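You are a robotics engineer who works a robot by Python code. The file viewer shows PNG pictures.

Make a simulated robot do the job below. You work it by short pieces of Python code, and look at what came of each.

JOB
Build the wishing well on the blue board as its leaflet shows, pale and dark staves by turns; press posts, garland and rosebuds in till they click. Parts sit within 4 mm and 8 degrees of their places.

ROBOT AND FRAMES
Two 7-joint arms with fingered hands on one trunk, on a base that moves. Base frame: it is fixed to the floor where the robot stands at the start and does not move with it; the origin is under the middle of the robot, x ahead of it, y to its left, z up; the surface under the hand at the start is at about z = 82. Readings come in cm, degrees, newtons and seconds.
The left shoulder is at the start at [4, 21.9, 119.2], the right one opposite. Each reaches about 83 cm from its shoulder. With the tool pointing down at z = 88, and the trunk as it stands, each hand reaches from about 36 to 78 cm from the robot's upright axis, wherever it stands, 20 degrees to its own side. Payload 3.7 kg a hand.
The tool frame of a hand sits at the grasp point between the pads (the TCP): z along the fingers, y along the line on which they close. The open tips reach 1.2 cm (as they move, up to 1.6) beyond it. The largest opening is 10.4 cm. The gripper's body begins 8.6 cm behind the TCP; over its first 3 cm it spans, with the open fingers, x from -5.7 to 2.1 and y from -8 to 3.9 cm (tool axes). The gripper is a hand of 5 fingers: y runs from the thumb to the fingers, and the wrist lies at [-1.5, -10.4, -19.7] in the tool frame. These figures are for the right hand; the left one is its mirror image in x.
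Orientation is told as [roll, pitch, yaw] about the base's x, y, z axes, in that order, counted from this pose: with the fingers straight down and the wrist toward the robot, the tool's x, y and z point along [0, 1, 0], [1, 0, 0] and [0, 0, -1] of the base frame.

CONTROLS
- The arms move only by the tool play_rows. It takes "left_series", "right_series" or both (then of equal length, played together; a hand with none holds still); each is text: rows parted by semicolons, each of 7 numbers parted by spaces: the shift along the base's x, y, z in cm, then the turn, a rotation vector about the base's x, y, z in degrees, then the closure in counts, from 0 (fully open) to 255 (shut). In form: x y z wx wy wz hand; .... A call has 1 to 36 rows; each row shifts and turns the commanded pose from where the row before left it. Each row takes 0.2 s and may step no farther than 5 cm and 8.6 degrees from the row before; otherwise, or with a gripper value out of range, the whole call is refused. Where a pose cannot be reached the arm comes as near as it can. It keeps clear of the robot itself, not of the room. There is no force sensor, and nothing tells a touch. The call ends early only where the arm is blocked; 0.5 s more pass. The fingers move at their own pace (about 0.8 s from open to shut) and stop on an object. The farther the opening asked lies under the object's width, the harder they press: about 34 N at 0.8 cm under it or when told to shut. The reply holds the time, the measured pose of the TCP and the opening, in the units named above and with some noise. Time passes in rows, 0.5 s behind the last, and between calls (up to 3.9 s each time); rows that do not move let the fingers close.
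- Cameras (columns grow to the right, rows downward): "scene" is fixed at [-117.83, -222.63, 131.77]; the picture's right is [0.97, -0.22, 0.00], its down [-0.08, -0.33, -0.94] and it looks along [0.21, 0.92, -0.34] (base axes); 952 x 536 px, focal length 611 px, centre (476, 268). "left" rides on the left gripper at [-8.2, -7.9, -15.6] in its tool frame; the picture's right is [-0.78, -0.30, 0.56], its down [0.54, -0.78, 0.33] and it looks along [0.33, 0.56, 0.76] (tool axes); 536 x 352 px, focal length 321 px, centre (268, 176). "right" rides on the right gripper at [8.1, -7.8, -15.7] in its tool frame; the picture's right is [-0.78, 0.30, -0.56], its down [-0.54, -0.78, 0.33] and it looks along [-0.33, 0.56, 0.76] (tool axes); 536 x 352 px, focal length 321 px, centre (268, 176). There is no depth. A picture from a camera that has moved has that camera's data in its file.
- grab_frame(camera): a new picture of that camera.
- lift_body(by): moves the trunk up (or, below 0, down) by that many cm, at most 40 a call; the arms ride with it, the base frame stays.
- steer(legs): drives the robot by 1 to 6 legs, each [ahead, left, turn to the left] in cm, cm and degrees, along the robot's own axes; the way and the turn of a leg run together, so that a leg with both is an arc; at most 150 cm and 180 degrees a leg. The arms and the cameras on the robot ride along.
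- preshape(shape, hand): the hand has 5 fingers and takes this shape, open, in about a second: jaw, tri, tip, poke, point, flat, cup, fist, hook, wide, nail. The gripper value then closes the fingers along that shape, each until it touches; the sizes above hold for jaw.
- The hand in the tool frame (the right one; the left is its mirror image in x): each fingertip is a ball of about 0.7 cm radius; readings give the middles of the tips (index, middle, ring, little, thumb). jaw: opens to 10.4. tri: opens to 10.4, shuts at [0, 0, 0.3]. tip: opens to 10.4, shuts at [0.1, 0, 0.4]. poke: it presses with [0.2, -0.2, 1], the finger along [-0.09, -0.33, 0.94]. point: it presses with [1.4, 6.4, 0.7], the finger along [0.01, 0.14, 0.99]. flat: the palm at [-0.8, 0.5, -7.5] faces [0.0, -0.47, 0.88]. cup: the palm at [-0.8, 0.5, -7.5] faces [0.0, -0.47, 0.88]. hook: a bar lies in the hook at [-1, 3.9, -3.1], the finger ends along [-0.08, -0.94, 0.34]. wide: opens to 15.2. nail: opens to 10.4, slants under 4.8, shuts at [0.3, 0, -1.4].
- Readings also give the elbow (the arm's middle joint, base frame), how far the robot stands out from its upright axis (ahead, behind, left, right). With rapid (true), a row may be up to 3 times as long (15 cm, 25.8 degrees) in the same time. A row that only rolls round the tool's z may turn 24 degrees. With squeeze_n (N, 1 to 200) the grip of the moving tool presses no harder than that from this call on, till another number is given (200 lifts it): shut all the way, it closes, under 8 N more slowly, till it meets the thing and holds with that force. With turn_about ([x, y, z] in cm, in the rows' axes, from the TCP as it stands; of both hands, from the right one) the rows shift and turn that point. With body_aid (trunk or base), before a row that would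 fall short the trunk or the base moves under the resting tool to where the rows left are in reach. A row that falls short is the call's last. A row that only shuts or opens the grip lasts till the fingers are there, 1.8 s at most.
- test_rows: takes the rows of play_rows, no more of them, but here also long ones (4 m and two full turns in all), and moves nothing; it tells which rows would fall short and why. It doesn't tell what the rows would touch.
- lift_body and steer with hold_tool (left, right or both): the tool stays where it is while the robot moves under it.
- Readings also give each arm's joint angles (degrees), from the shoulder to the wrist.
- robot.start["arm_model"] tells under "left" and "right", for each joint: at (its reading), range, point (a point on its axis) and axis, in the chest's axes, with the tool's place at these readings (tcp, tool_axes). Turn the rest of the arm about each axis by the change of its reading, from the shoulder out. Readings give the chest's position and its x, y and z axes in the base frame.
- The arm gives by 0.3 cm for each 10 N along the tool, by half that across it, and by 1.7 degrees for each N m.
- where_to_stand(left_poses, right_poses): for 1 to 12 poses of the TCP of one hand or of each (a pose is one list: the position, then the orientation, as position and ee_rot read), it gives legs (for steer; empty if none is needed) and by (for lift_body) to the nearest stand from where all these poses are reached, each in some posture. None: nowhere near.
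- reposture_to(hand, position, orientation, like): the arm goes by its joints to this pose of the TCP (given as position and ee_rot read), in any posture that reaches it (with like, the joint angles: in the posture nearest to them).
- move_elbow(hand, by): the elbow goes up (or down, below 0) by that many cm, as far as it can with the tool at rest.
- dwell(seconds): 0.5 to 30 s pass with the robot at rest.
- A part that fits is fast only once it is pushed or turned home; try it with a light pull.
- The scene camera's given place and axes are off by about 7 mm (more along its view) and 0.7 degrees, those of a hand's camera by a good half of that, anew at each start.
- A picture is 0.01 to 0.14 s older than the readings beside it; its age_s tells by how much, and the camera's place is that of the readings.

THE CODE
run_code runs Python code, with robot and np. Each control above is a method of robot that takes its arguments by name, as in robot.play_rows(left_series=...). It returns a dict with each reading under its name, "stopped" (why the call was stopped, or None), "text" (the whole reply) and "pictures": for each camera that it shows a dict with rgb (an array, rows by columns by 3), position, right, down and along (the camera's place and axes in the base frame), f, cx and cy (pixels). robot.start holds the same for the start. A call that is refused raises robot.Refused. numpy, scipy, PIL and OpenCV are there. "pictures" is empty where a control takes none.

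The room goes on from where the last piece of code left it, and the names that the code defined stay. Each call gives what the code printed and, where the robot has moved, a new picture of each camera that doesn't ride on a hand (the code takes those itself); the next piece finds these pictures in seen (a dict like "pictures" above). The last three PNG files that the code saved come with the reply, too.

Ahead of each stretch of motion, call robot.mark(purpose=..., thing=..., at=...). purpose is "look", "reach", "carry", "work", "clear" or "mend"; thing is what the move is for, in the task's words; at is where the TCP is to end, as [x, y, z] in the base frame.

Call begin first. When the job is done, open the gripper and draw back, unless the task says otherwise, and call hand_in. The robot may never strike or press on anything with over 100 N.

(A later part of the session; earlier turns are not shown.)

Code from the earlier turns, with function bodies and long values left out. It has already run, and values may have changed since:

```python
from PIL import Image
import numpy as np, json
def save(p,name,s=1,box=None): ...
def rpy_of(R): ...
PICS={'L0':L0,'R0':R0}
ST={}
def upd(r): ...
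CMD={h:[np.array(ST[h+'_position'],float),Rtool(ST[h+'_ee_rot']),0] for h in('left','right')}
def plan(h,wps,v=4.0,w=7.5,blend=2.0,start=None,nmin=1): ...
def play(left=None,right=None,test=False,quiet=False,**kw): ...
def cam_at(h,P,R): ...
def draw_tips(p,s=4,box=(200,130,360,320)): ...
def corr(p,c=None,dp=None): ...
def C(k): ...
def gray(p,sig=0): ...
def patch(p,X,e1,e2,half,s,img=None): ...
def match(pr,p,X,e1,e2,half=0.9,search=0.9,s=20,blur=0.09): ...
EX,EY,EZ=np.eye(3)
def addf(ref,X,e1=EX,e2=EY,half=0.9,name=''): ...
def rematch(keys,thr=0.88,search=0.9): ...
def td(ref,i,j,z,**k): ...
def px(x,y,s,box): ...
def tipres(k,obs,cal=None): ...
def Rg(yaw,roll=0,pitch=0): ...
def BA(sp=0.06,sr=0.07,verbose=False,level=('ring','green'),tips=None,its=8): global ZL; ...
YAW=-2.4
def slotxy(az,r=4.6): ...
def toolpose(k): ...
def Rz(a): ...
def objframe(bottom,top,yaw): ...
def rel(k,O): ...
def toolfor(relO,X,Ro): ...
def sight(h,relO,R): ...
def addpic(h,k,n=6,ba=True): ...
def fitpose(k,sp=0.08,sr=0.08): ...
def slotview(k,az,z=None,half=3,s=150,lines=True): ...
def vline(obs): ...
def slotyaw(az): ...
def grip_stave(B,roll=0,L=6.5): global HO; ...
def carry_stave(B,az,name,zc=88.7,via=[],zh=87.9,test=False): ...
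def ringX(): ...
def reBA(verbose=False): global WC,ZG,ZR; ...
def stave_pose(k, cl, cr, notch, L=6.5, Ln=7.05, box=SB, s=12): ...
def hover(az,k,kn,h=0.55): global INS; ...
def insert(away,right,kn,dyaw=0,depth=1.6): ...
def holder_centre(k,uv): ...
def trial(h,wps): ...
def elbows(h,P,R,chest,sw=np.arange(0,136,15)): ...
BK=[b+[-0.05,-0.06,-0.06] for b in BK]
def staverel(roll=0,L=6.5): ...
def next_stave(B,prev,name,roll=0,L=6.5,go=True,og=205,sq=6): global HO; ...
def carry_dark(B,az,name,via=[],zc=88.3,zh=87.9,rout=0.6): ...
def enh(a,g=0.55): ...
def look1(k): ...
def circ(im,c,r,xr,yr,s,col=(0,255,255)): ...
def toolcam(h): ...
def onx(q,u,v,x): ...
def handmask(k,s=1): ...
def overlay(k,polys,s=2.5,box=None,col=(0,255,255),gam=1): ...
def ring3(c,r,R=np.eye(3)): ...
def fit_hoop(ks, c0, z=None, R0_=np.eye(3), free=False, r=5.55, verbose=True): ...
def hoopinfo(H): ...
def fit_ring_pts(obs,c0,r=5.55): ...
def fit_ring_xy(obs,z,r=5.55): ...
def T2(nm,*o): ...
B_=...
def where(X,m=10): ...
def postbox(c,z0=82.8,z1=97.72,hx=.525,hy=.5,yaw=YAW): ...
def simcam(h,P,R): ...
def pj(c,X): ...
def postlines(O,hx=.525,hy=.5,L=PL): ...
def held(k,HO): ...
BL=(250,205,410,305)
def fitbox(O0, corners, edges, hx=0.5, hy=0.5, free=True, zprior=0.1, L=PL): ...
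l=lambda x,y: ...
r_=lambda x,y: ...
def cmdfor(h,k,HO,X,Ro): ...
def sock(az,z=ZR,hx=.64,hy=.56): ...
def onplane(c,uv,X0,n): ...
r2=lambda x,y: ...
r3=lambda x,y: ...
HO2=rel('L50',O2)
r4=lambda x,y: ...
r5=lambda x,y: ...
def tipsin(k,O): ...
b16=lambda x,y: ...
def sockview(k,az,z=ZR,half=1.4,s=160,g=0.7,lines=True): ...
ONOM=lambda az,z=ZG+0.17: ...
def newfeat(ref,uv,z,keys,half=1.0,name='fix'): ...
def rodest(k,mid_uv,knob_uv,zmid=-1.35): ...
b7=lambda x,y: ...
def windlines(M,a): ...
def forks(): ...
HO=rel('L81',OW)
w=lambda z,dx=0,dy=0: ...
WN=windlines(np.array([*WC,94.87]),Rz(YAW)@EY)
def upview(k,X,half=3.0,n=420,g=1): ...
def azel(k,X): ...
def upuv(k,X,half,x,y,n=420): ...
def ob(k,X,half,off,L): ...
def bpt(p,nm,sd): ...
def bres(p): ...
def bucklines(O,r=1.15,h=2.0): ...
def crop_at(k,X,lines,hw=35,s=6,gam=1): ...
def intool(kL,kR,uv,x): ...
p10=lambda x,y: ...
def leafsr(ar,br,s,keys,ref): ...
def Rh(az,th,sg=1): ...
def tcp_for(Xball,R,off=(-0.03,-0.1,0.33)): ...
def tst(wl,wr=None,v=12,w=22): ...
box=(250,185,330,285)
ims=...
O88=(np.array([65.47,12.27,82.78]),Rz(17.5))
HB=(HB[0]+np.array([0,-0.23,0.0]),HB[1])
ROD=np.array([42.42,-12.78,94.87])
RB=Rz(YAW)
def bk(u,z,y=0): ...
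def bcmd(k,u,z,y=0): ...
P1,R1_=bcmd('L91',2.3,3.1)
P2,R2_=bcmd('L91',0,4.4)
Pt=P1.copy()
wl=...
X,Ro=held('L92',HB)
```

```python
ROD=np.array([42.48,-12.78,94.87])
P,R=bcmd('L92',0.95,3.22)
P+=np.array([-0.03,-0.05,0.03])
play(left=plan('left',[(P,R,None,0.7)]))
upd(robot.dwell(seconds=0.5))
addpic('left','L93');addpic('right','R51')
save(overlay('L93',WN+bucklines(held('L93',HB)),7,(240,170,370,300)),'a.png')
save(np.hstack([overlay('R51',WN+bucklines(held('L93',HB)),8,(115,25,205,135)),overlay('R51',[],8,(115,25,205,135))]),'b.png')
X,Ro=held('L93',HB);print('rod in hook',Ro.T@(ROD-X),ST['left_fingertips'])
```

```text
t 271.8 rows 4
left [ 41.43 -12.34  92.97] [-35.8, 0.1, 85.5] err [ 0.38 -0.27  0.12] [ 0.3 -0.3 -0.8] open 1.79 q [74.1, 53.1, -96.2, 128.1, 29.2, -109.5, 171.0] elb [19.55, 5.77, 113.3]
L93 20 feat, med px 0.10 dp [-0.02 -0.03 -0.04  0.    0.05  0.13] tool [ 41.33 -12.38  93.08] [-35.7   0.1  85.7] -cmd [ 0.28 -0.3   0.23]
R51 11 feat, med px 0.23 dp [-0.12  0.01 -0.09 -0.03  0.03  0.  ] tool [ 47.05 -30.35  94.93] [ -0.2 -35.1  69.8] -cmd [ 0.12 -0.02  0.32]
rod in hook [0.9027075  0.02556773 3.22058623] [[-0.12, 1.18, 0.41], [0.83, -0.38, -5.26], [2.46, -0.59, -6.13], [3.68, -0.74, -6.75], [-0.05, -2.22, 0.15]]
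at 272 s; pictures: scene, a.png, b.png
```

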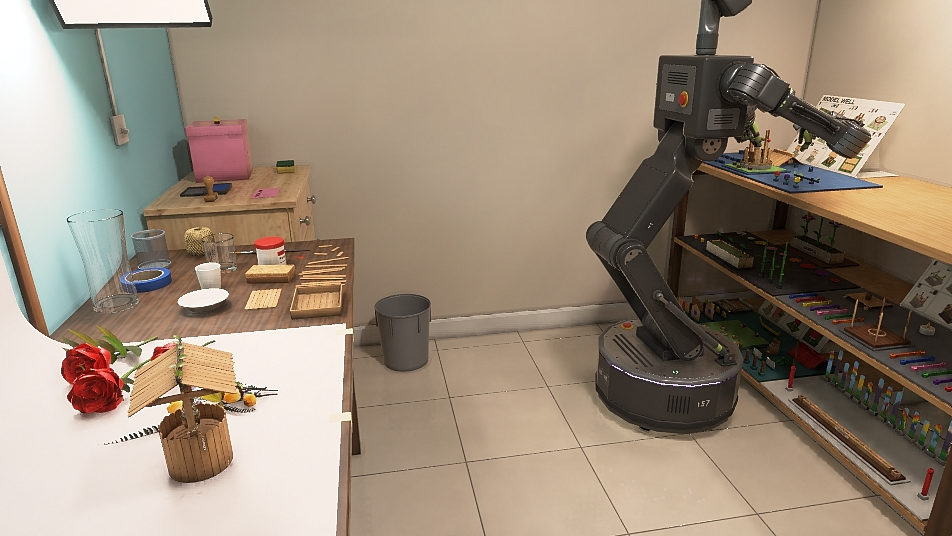

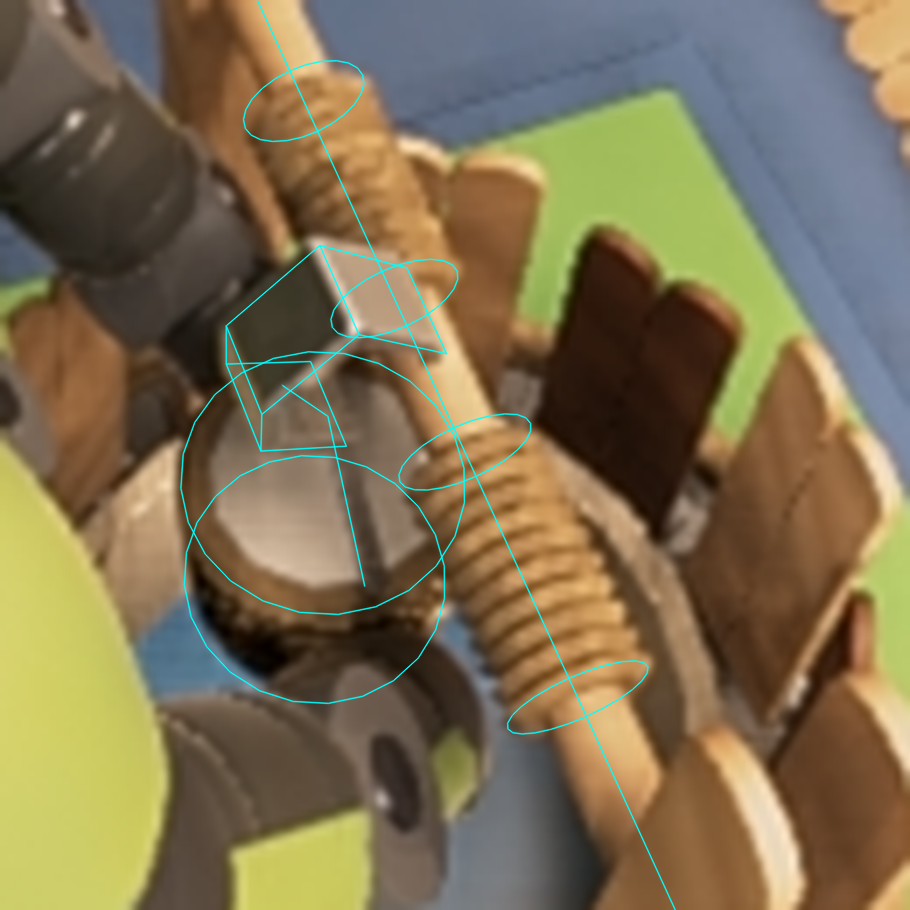

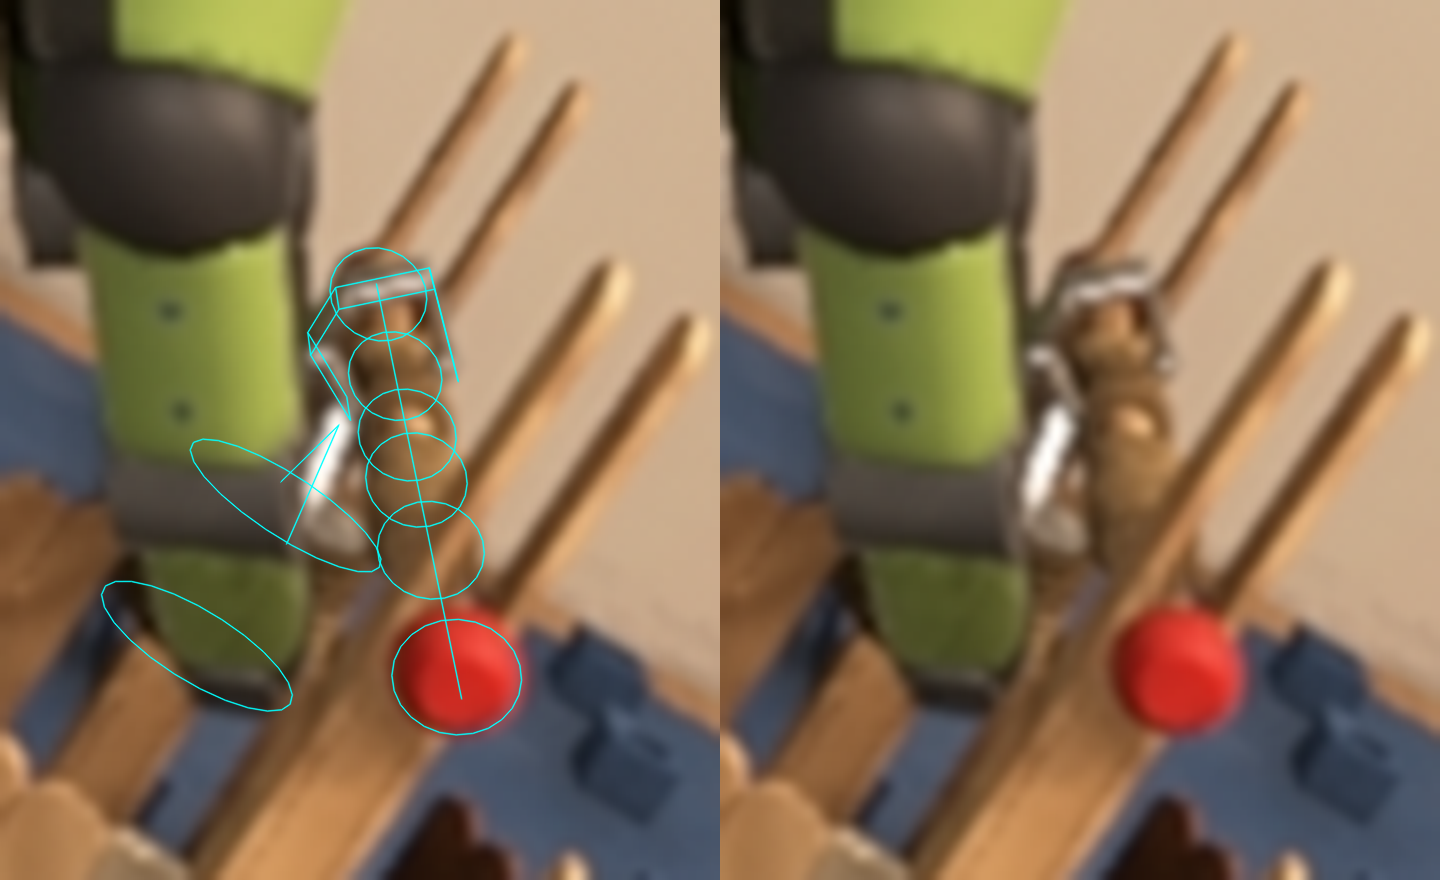

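```python
ROD=np.array([42.53,-12.78,94.88])
wl=[]
for u,z,v in[(0.36,3.75,0.45),(0.05,4.05,0.4),(0.03,4.33,0.3)]:
    P,R=bcmd('L93',u,z);wl.append((P,R,None,v))
play(left=plan('left',wl,blend=1))
upd(robot.dwell(seconds=0.5))
addpic('left','L94');addpic('right','R52')
save(overlay('L94',WN+bucklines(held('L94',HB)),7,(240,170,370,300)),'a.png')
save(np.hstack([overlay('R52',WN+bucklines(held('L94',HB)),8,(115,25,205,135)),overlay('R52',[],8,(115,25,205,135))]),'b.png')
X,Ro=held('L94',HB);print('rod in hook',Ro.T@(ROD-X),ST['left_fingertips'])
```

```text
t 273.8 rows 5
left [ 42.2  -12.42  91.81] [-35.8, 0.1, 85.5] err [ 0.24 -0.33  0.06] [ 0.2 -0.6 -1.1] open 1.79 q [73.0, 52.2, -96.5, 125.6, 27.9, -107.8, 170.8] elb [19.45, 5.49, 112.88]
L94 19 feat, med px 0.06 dp [-0.14 -0.04  0.02 -0.   -0.    0.16] tool [ 42.13 -12.41  92.  ] [-35.6   0.1  85.7] -cmd [ 0.17 -0.32  0.24]
R52 11 feat, med px 0.26 dp [-0.13  0.   -0.08 -0.02  0.04  0.  ] tool [ 47.04 -30.35  94.94] [ -0.2 -35.1  69.8] -cmd [ 0.11 -0.03  0.33]
rod in hook [0.15570848 0.02109413 4.31332775] [[-0.12, 1.18, 0.41], [0.83, -0.38, -5.26], [2.46, -0.59, -6.13], [3.68, -0.74, -6.75], [-0.05, -2.22, 0.15]]
at 274 s; pictures: scene, a.png, b.png
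```

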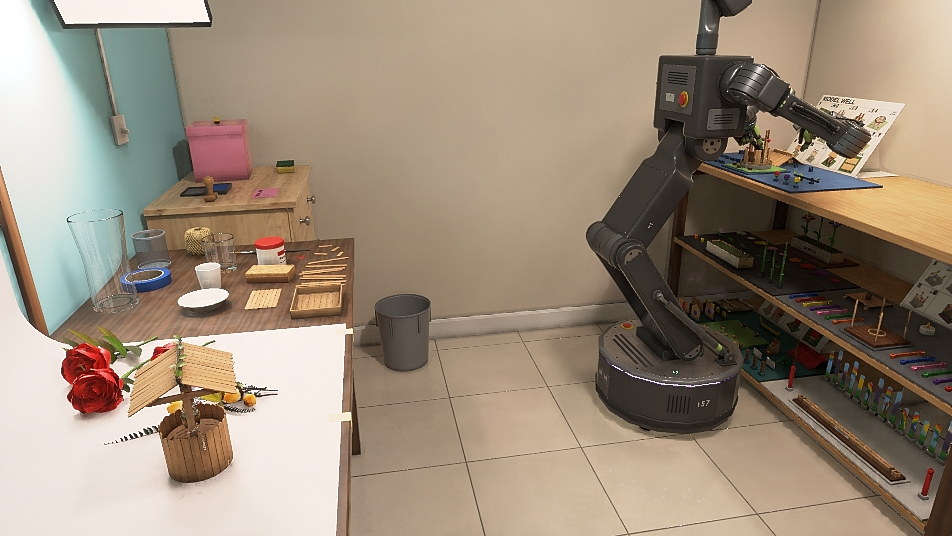

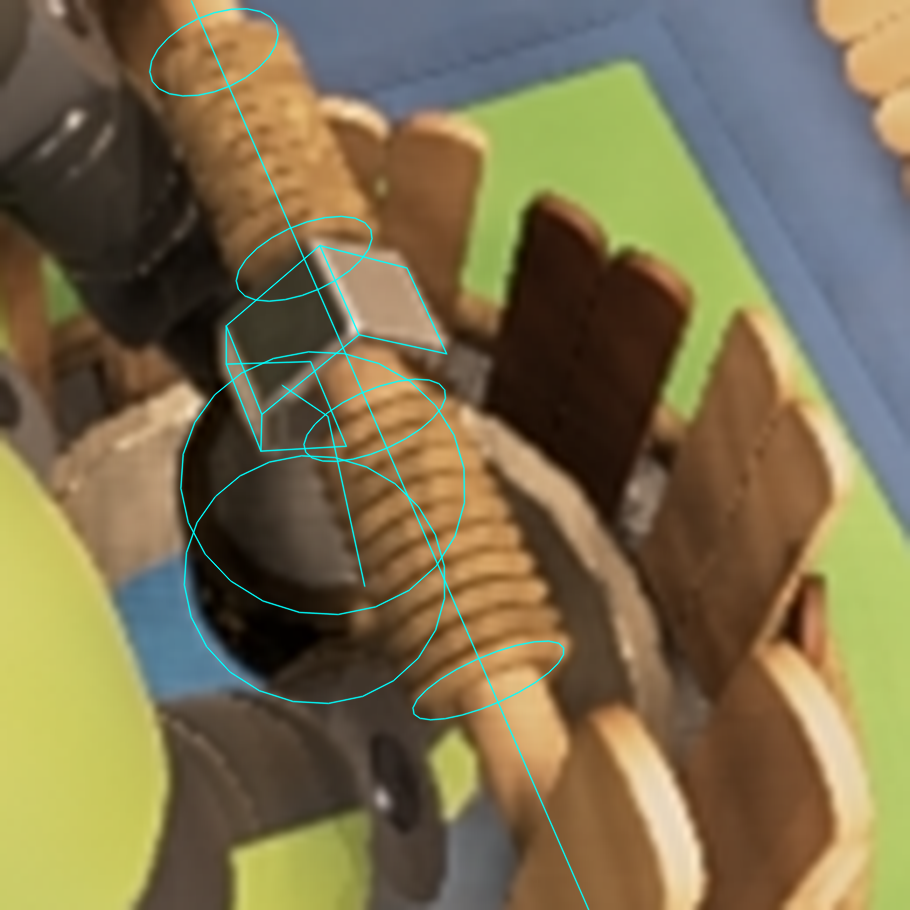

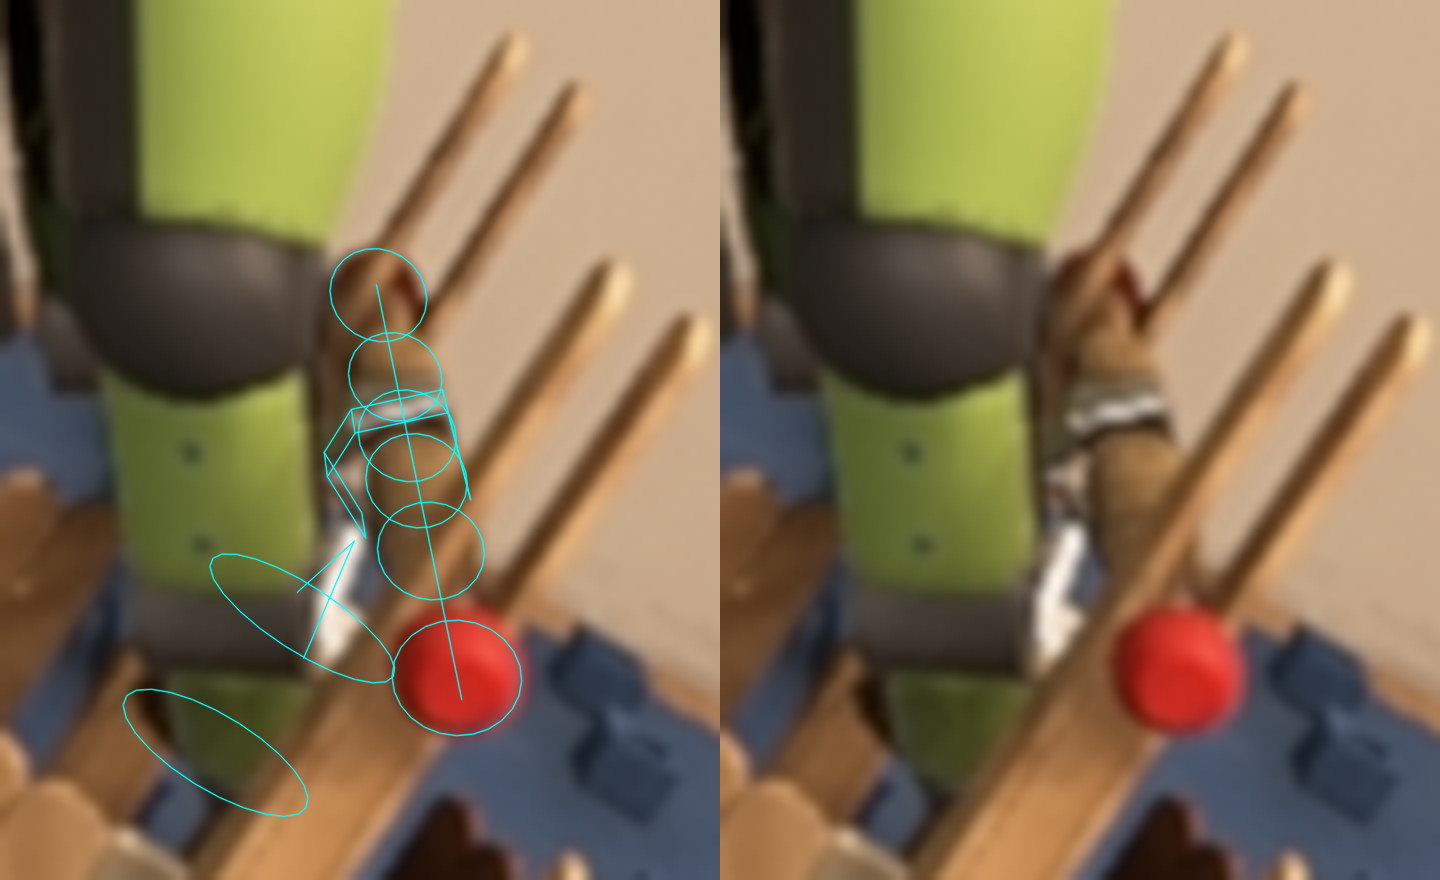

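```python
P,R=bcmd('L94',0.0,4.47)
pl=plan('left',[(P,R,None,0.3)],blend=1)
play(left=pl,quiet=True)
robot.mark(purpose='clear',thing='bucket',at=[37.5,-12.6,99.0])
P2=P+[-0.05,-0.15,0]
play(left=[[P,R,200],[P,R,180],[P2,R,163],[P2,R,163]])
upd(robot.dwell(seconds=0.5))
addpic('left','L95');addpic('right','R53')
OB=(bk(0,4.54),RB)
save(overlay('L95',WN+bucklines(OB),5,(220,150,400,330)),'a.png')
save(np.hstack([overlay('R53',WN+bucklines(OB),8,(115,25,205,135)),overlay('R53',[],8,(115,25,205,135))]),'b.png')
print(ST['left_fingertips'])
```

```text
t 276.6 rows 4
left [ 42.45 -12.72  91.67] [-35.2, 0.0, 86.0] err [ 0.4  -0.5   0.07] [ 0.2 -0.2 -0.8] open 3.74 q [72.8, 51.4, -96.2, 124.7, 28.5, -108.2, 170.7] elb [20.15, 5.4, 113.01]
L95 19 feat, med px 0.12 dp [-0.01 -0.02  0.03  0.07  0.05  0.1 ] tool [ 42.26 -12.58  91.82] [-35.1  -0.1  86.2] -cmd [ 0.21 -0.36  0.22]
R53 11 feat, med px 0.23 dp [-0.13 -0.01 -0.09 -0.01  0.04  0.01] tool [ 47.04 -30.4   94.94] [ -0.2 -35.1  69.8] -cmd [ 0.11 -0.08  0.33]
[[0.07, 2.71, 0.44], [0.72, -0.35, -4.68], [2.5, -0.71, -5.48], [3.59, -0.79, -6.14], [0.04, -2.71, 0.34]]
at 277 s; pictures: scene, a.png, b.png
```

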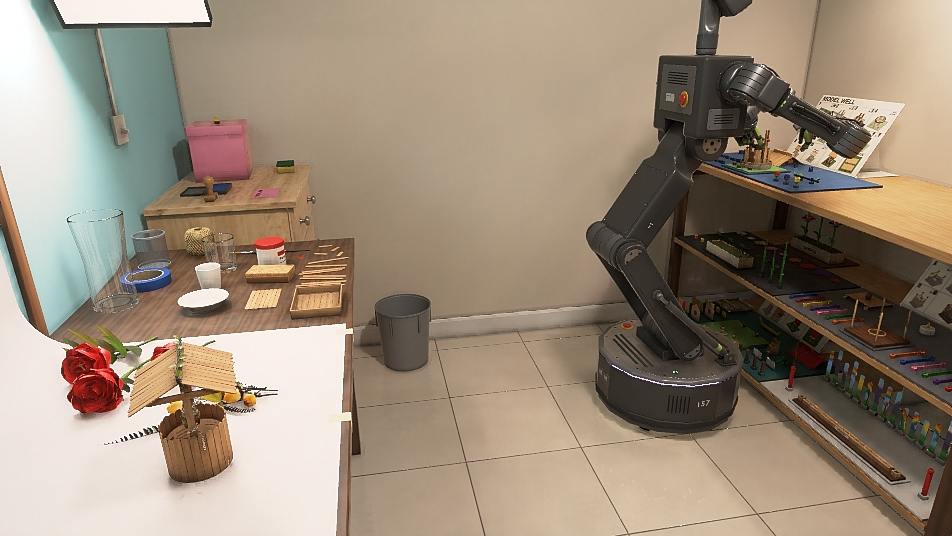

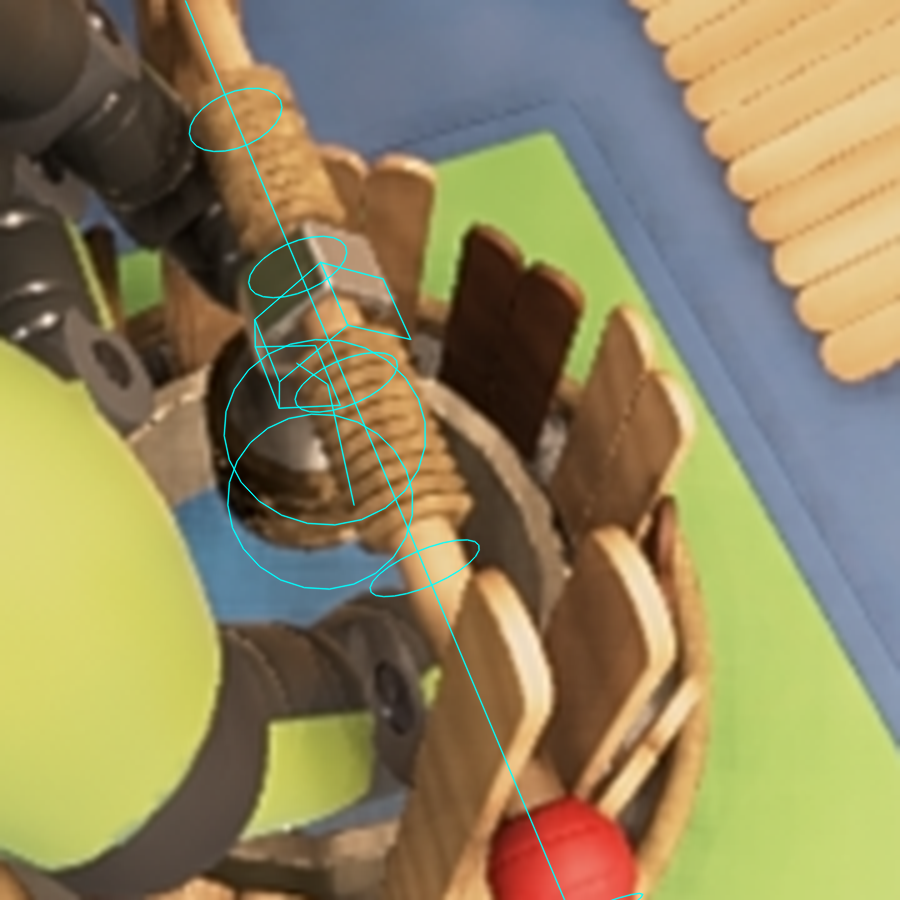

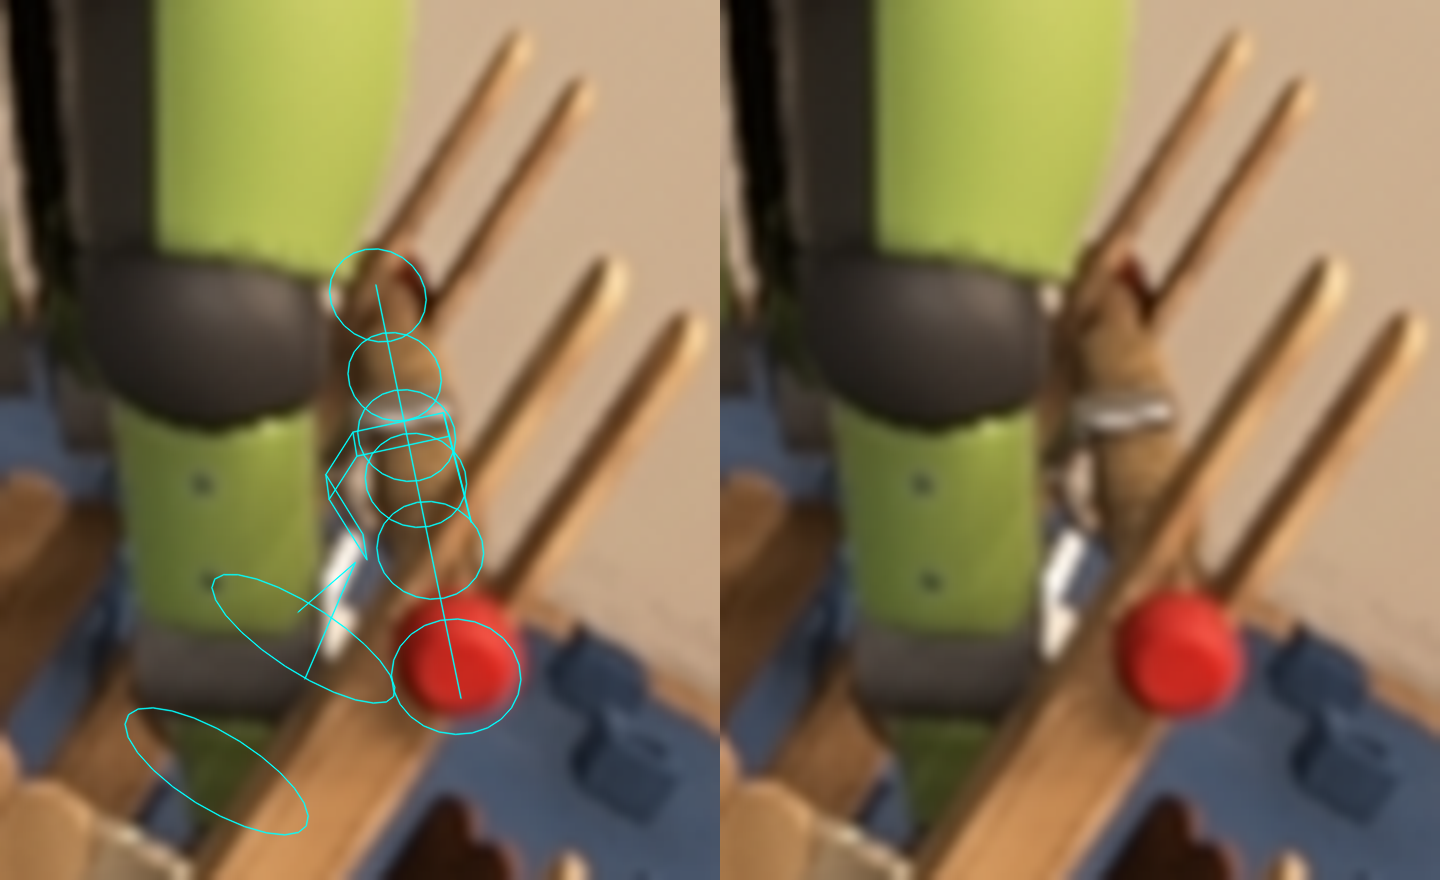

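```python
ya=RB@EY
bx=(215,140,345,260)
save(np.hstack([overlay('L94',[],6,bx,gam=0.6),overlay('L95',[],6,bx,gam=0.6)]),'a.png')
ims=[overlay('L95',windlines(ROD+ya*s,ya),4,(200,90,380,352)) for s in(0.4,0.55)]
save(np.hstack(ims),'b.png')
save(np.hstack([overlay('L94',windlines(ROD,ya),4,(200,90,380,352)),overlay('L93',windlines(ROD,ya),4,(200,90,380,352))]),'c.png')
```

```text
at 277 s; pictures: a.png, b.png, c.png
```

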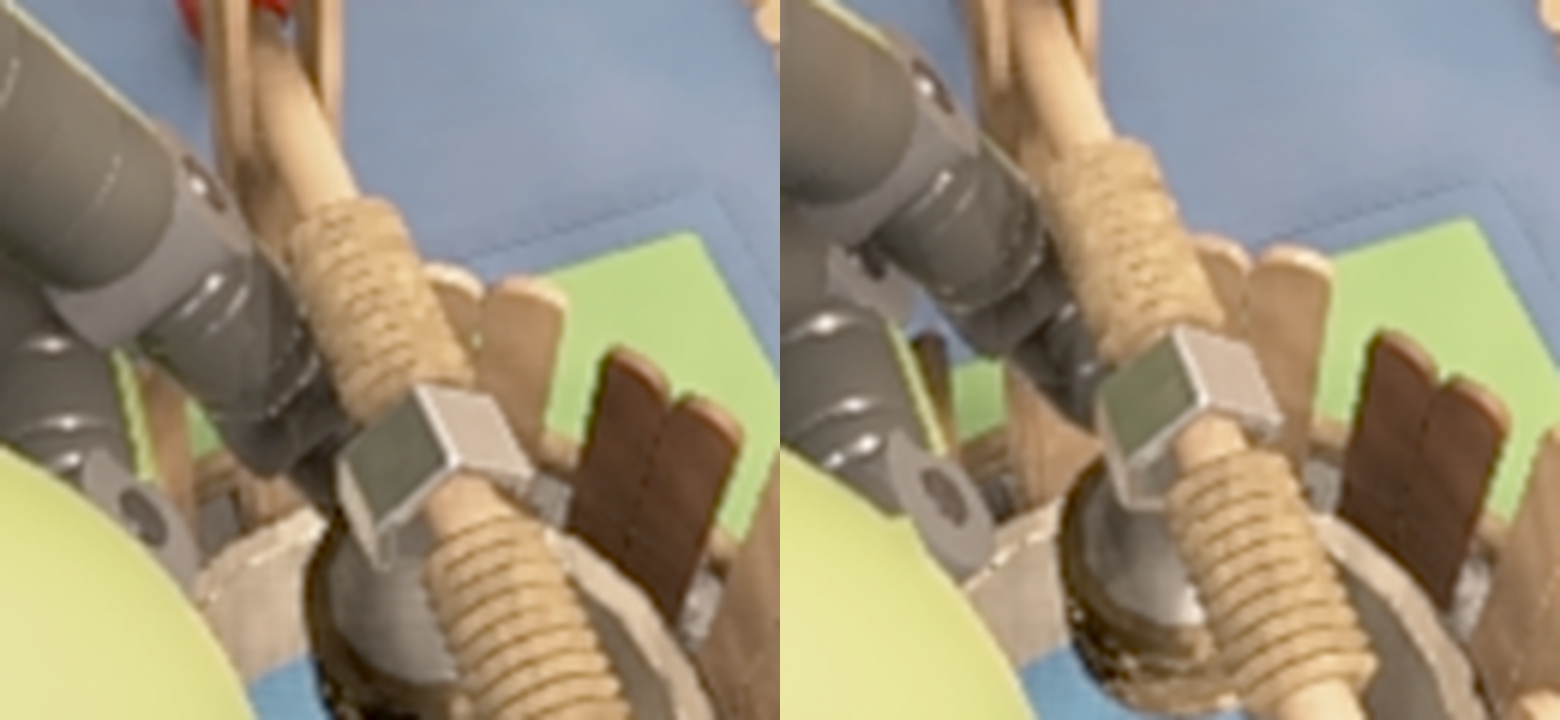

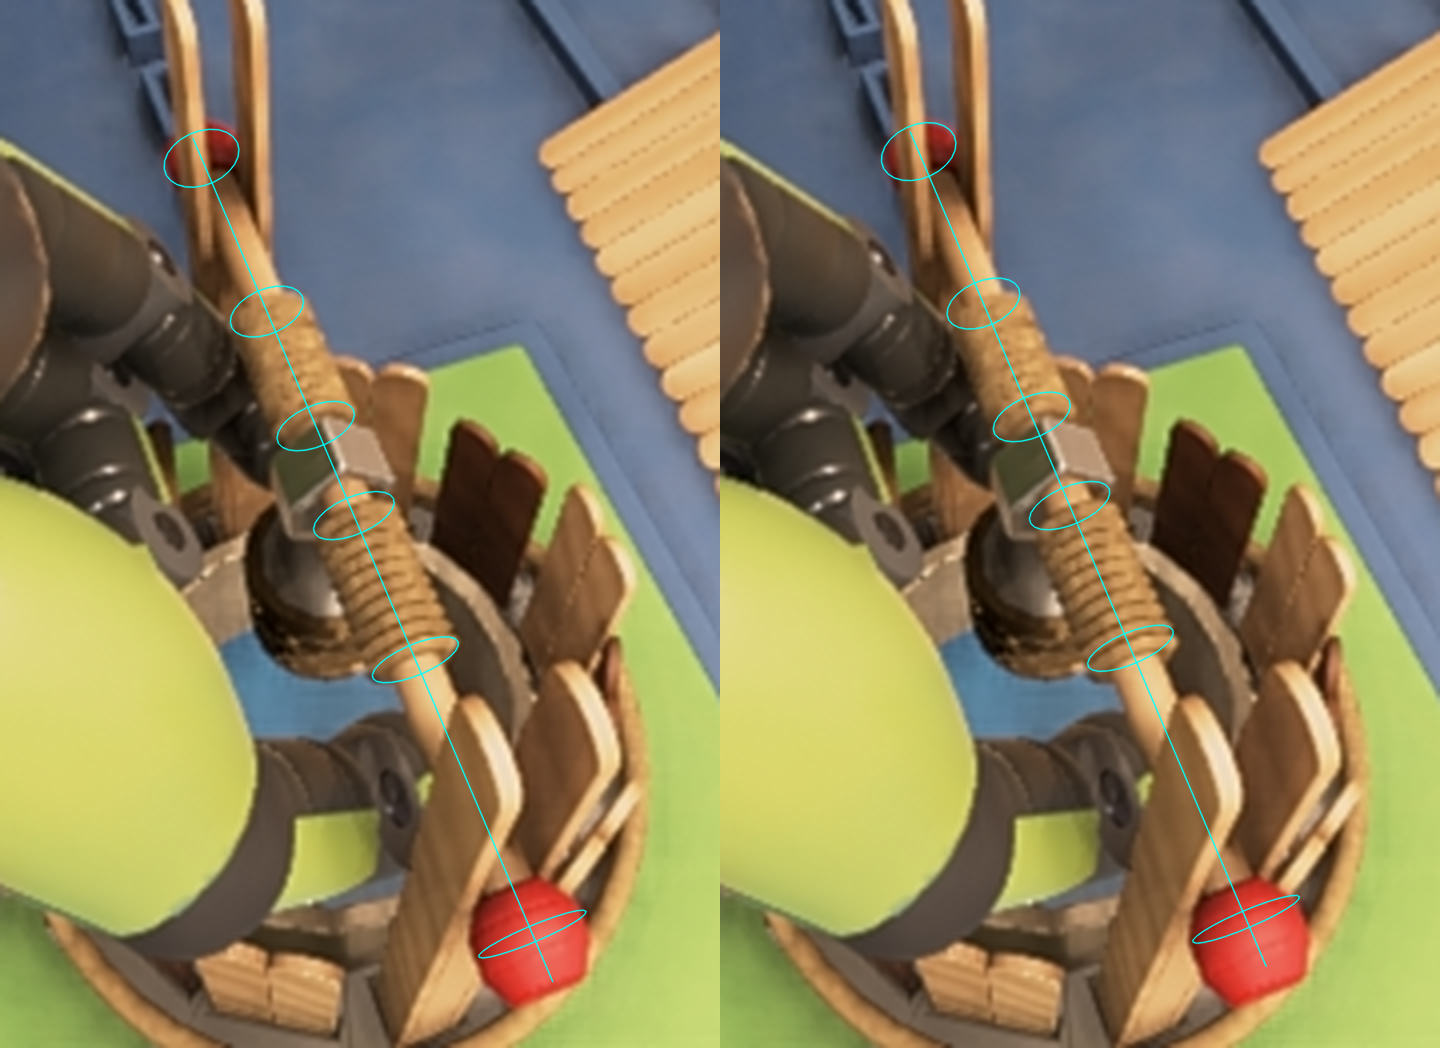

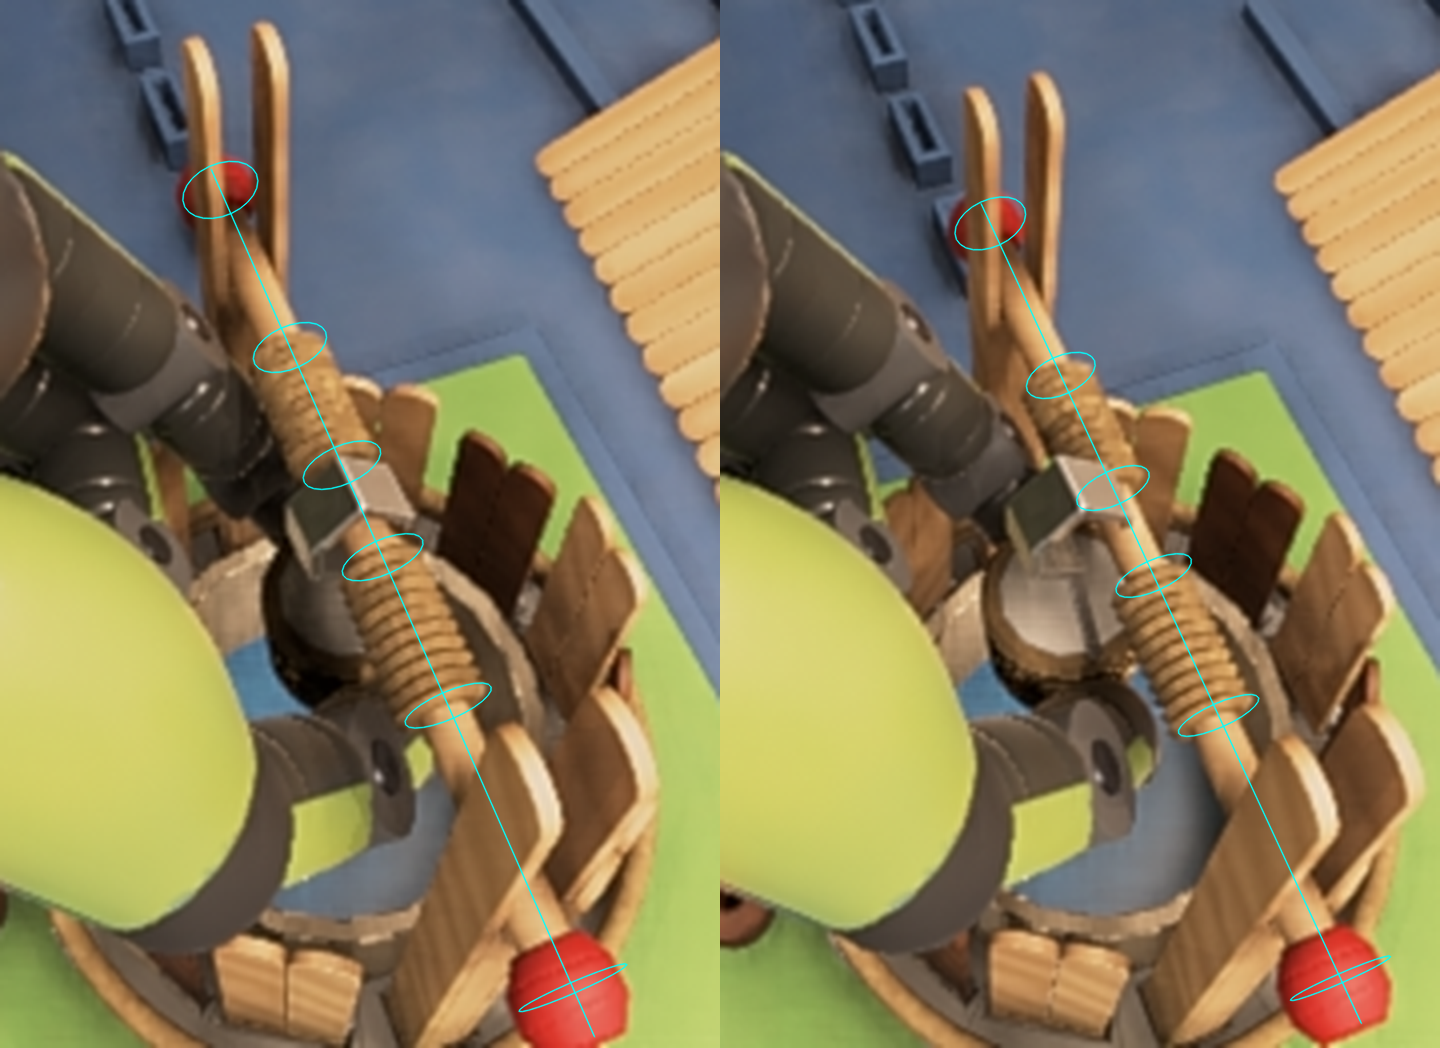

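```python
robot.mark(purpose='mend',thing='windlass',at=[42.25,-13.03,91.8])
P,R,g=CMD['left']
play(left=plan('left',[(P-ya*0.45,R,None,0.25)],blend=1))
upd(robot.dwell(seconds=0.5))
addpic('left','L96');addpic('right','R54')
ims=[overlay('L96',windlines(ROD+ya*s,ya),4,(180,70,360,332)) for s in(0,0.42)]
save(np.hstack(ims),'b.png')
save(np.hstack([overlay('R54',WN+bucklines(OB),8,(115,25,205,135)),overlay('R54',[],8,(115,25,205,135))]),'a.png')
```

```text
t 278.3 rows 3
left [ 42.37 -12.79  91.85] [-35.0, 0.2, 86.1] err [ 0.34 -0.12  0.25] [ 0.1 -0.  -0.7] open 3.6 q [72.8, 50.9, -95.8, 124.6, 28.8, -108.7, 170.7] elb [20.21, 5.05, 112.61]
L96 18 feat, med px 0.09 dp [-0.16  0.05  0.05  0.05  0.03  0.13] tool [ 42.34 -12.88  91.9 ] [-35.1  -0.   86.2] -cmd [ 0.3  -0.21  0.3 ]
R54 11 feat, med px 0.26 dp [-0.12 -0.01 -0.09 -0.02  0.03  0.01] tool [ 47.04 -30.32  94.94] [ -0.2 -35.1  69.8] -cmd [ 0.11 -0.    0.32]
at 279 s; pictures: scene, b.png, a.png
```

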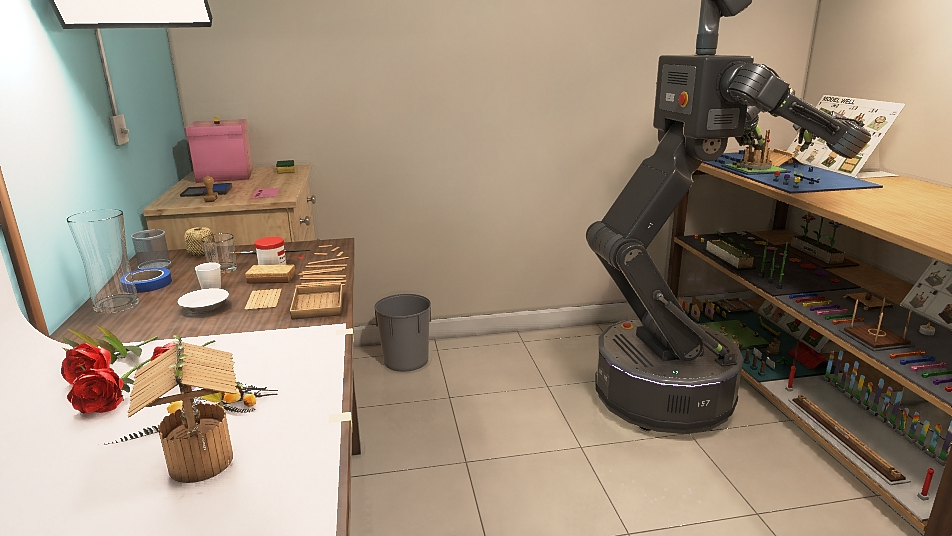

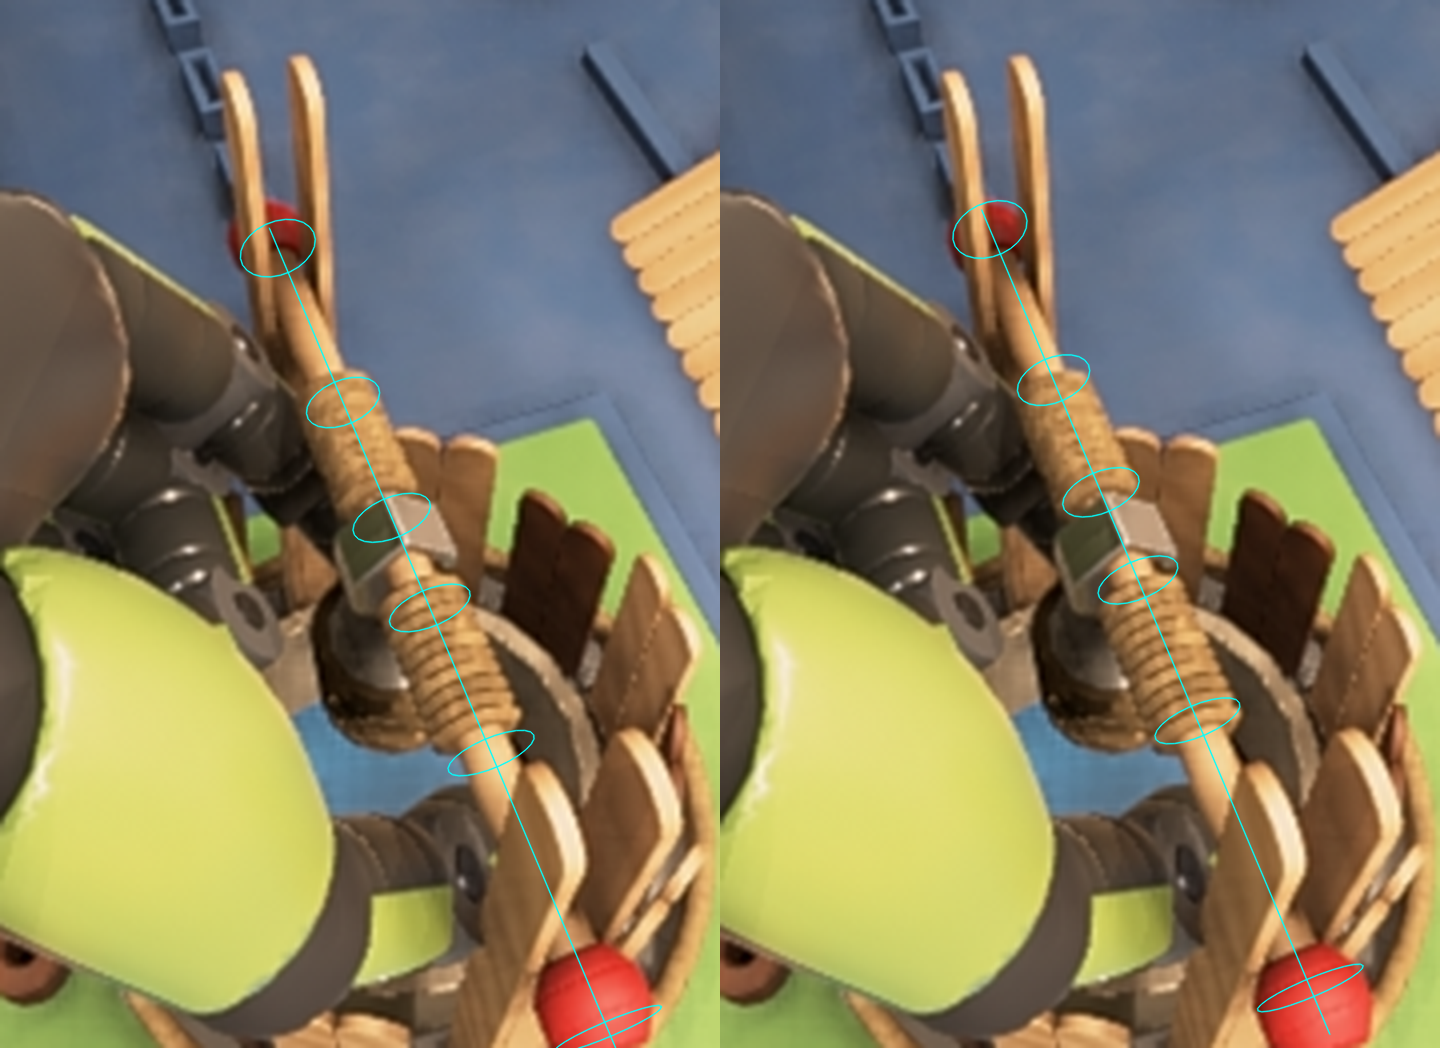

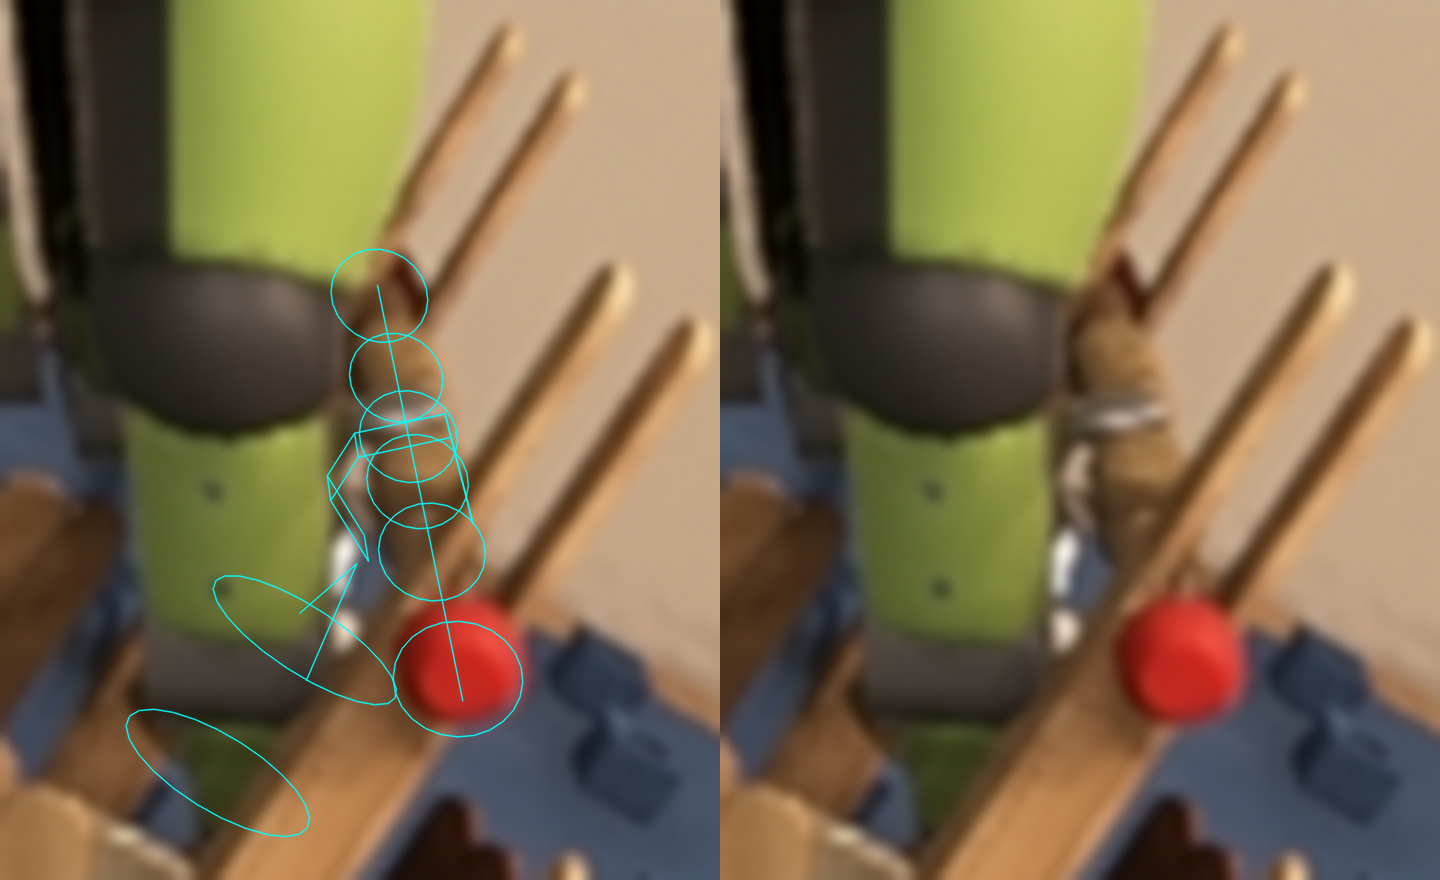

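```python
P0,R0,g=CMD['left']
Rk=Rg(-75,0,-40)
KE=ROD+ya*(6.3+0.35)   # end of left knob now
ballI=np.array([-0.1,0.72,0.42])
offL=np.array([0.3,-0.15,0.15])
Pk=KE+ya*(0.7+0.9)-Rk@ballI-offL-[0,0,0.15]
print(Pk)
wl=[(P0+[-1.2,0.15,0.5],R0,163,0.7),(P0+[-3.4,0.2,2.9],R0,163,1.6),(np.array([37.5,-12,99.5]),Rg(75,-0,0)@np.eye(3),200,3),(np.array([38.5,-4,101]),Rg(5,0,-15),255,3),(np.array([41.5,-0.5,99.5]),Rg(-55,0,-33),255,3),(Pk+[0,1.5,0.6],Rk,255,2),(Pk,Rk,255,0.8)]
wl[2]=(np.array([37.5,-12,99.5]),Rh(-14,28),200,3)
pl=plan('left',wl);print(len(pl))
r=play(left=pl,test=True)
print(elbows('left',Pk,Rk,ST['chest position']))
```

```text
[42.45944098 -3.56782466 94.43893159]
30
every row is in reach
left fingertips at the last pose, as now bent (base frame): [[43.3, -6.0, 95.9], [42.7, -0.4, 97.9], [44.2, 0.7, 98.3], [45.1, 1.5, 98.8], [42.4, -2.1, 92.7]]
d 55 0:(y-2.5 z97 j118) 15:(y0.2 z98 j111) 30:(y2.9 z99 j104) 45:(y5.4 z101 j98) 60:(y7.6 z104 j92) 75:(y9.2 z107 j88) 90:(y10.3 z110 j84) 105:(y10.6 z113 j83) 120:(y10.3 z117 j83) 135:(y9.2 z119 j85)
at 279 s; pictures: scene
```

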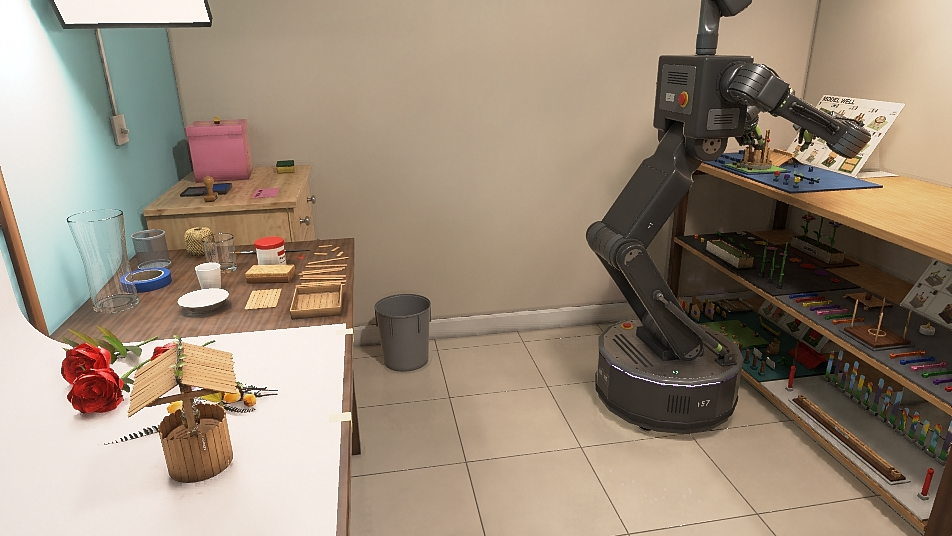

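```python
robot.mark(purpose='mend',thing='windlass',at=[float(x) for x in (Pk+offL).round(2)])
play(left=pl,squeeze_n=10)
upd(robot.dwell(seconds=0.5))
addpic('left','L97');addpic('right','R55')
OB=(bk(0,4.54,-0.35),RB)
save(overlay('L97',windlines(ROD+ya*0.35,ya)+bucklines(OB),2.5),'a.png')
save(overlay('R55',windlines(ROD+ya*0.35,ya)+bucklines(OB),4,(60,0,300,220)),'b.png')
print(ST['left_fingertips'])
```

```text
t 286.0 rows 30
left [42.93 -3.78 94.52] [0.1, -40.1, -75.9] err [ 0.47 -0.21  0.08] [-0.1 -0.1 -0.8] open 0.0 q [41.9, 63.6, -45.2, 59.7, 151.1, -84.0, -98.9] elb [10.95, 9.31, 108.75]
L97 3 feat, med px 0.11 dp [ 0.19  0.03 -0.03  0.02  0.01  0.01] tool [42.86 -3.64 94.51] [  0.2 -40.1 -76. ] -cmd [ 0.41 -0.07  0.07]
R55 11 feat, med px 0.27 dp [-0.13 -0.02 -0.08 -0.    0.04  0.01] tool [ 47.02 -30.34  94.95] [ -0.2 -35.1  69.8] -cmd [ 0.1  -0.02  0.34]
[[-0.56, 0.32, 0.39], [0.82, -0.12, -5.93], [2.55, -0.48, -6.63], [3.66, -0.56, -7.04], [-0.19, -0.53, 0.29]]
at 287 s; pictures: scene, a.png, b.png
```

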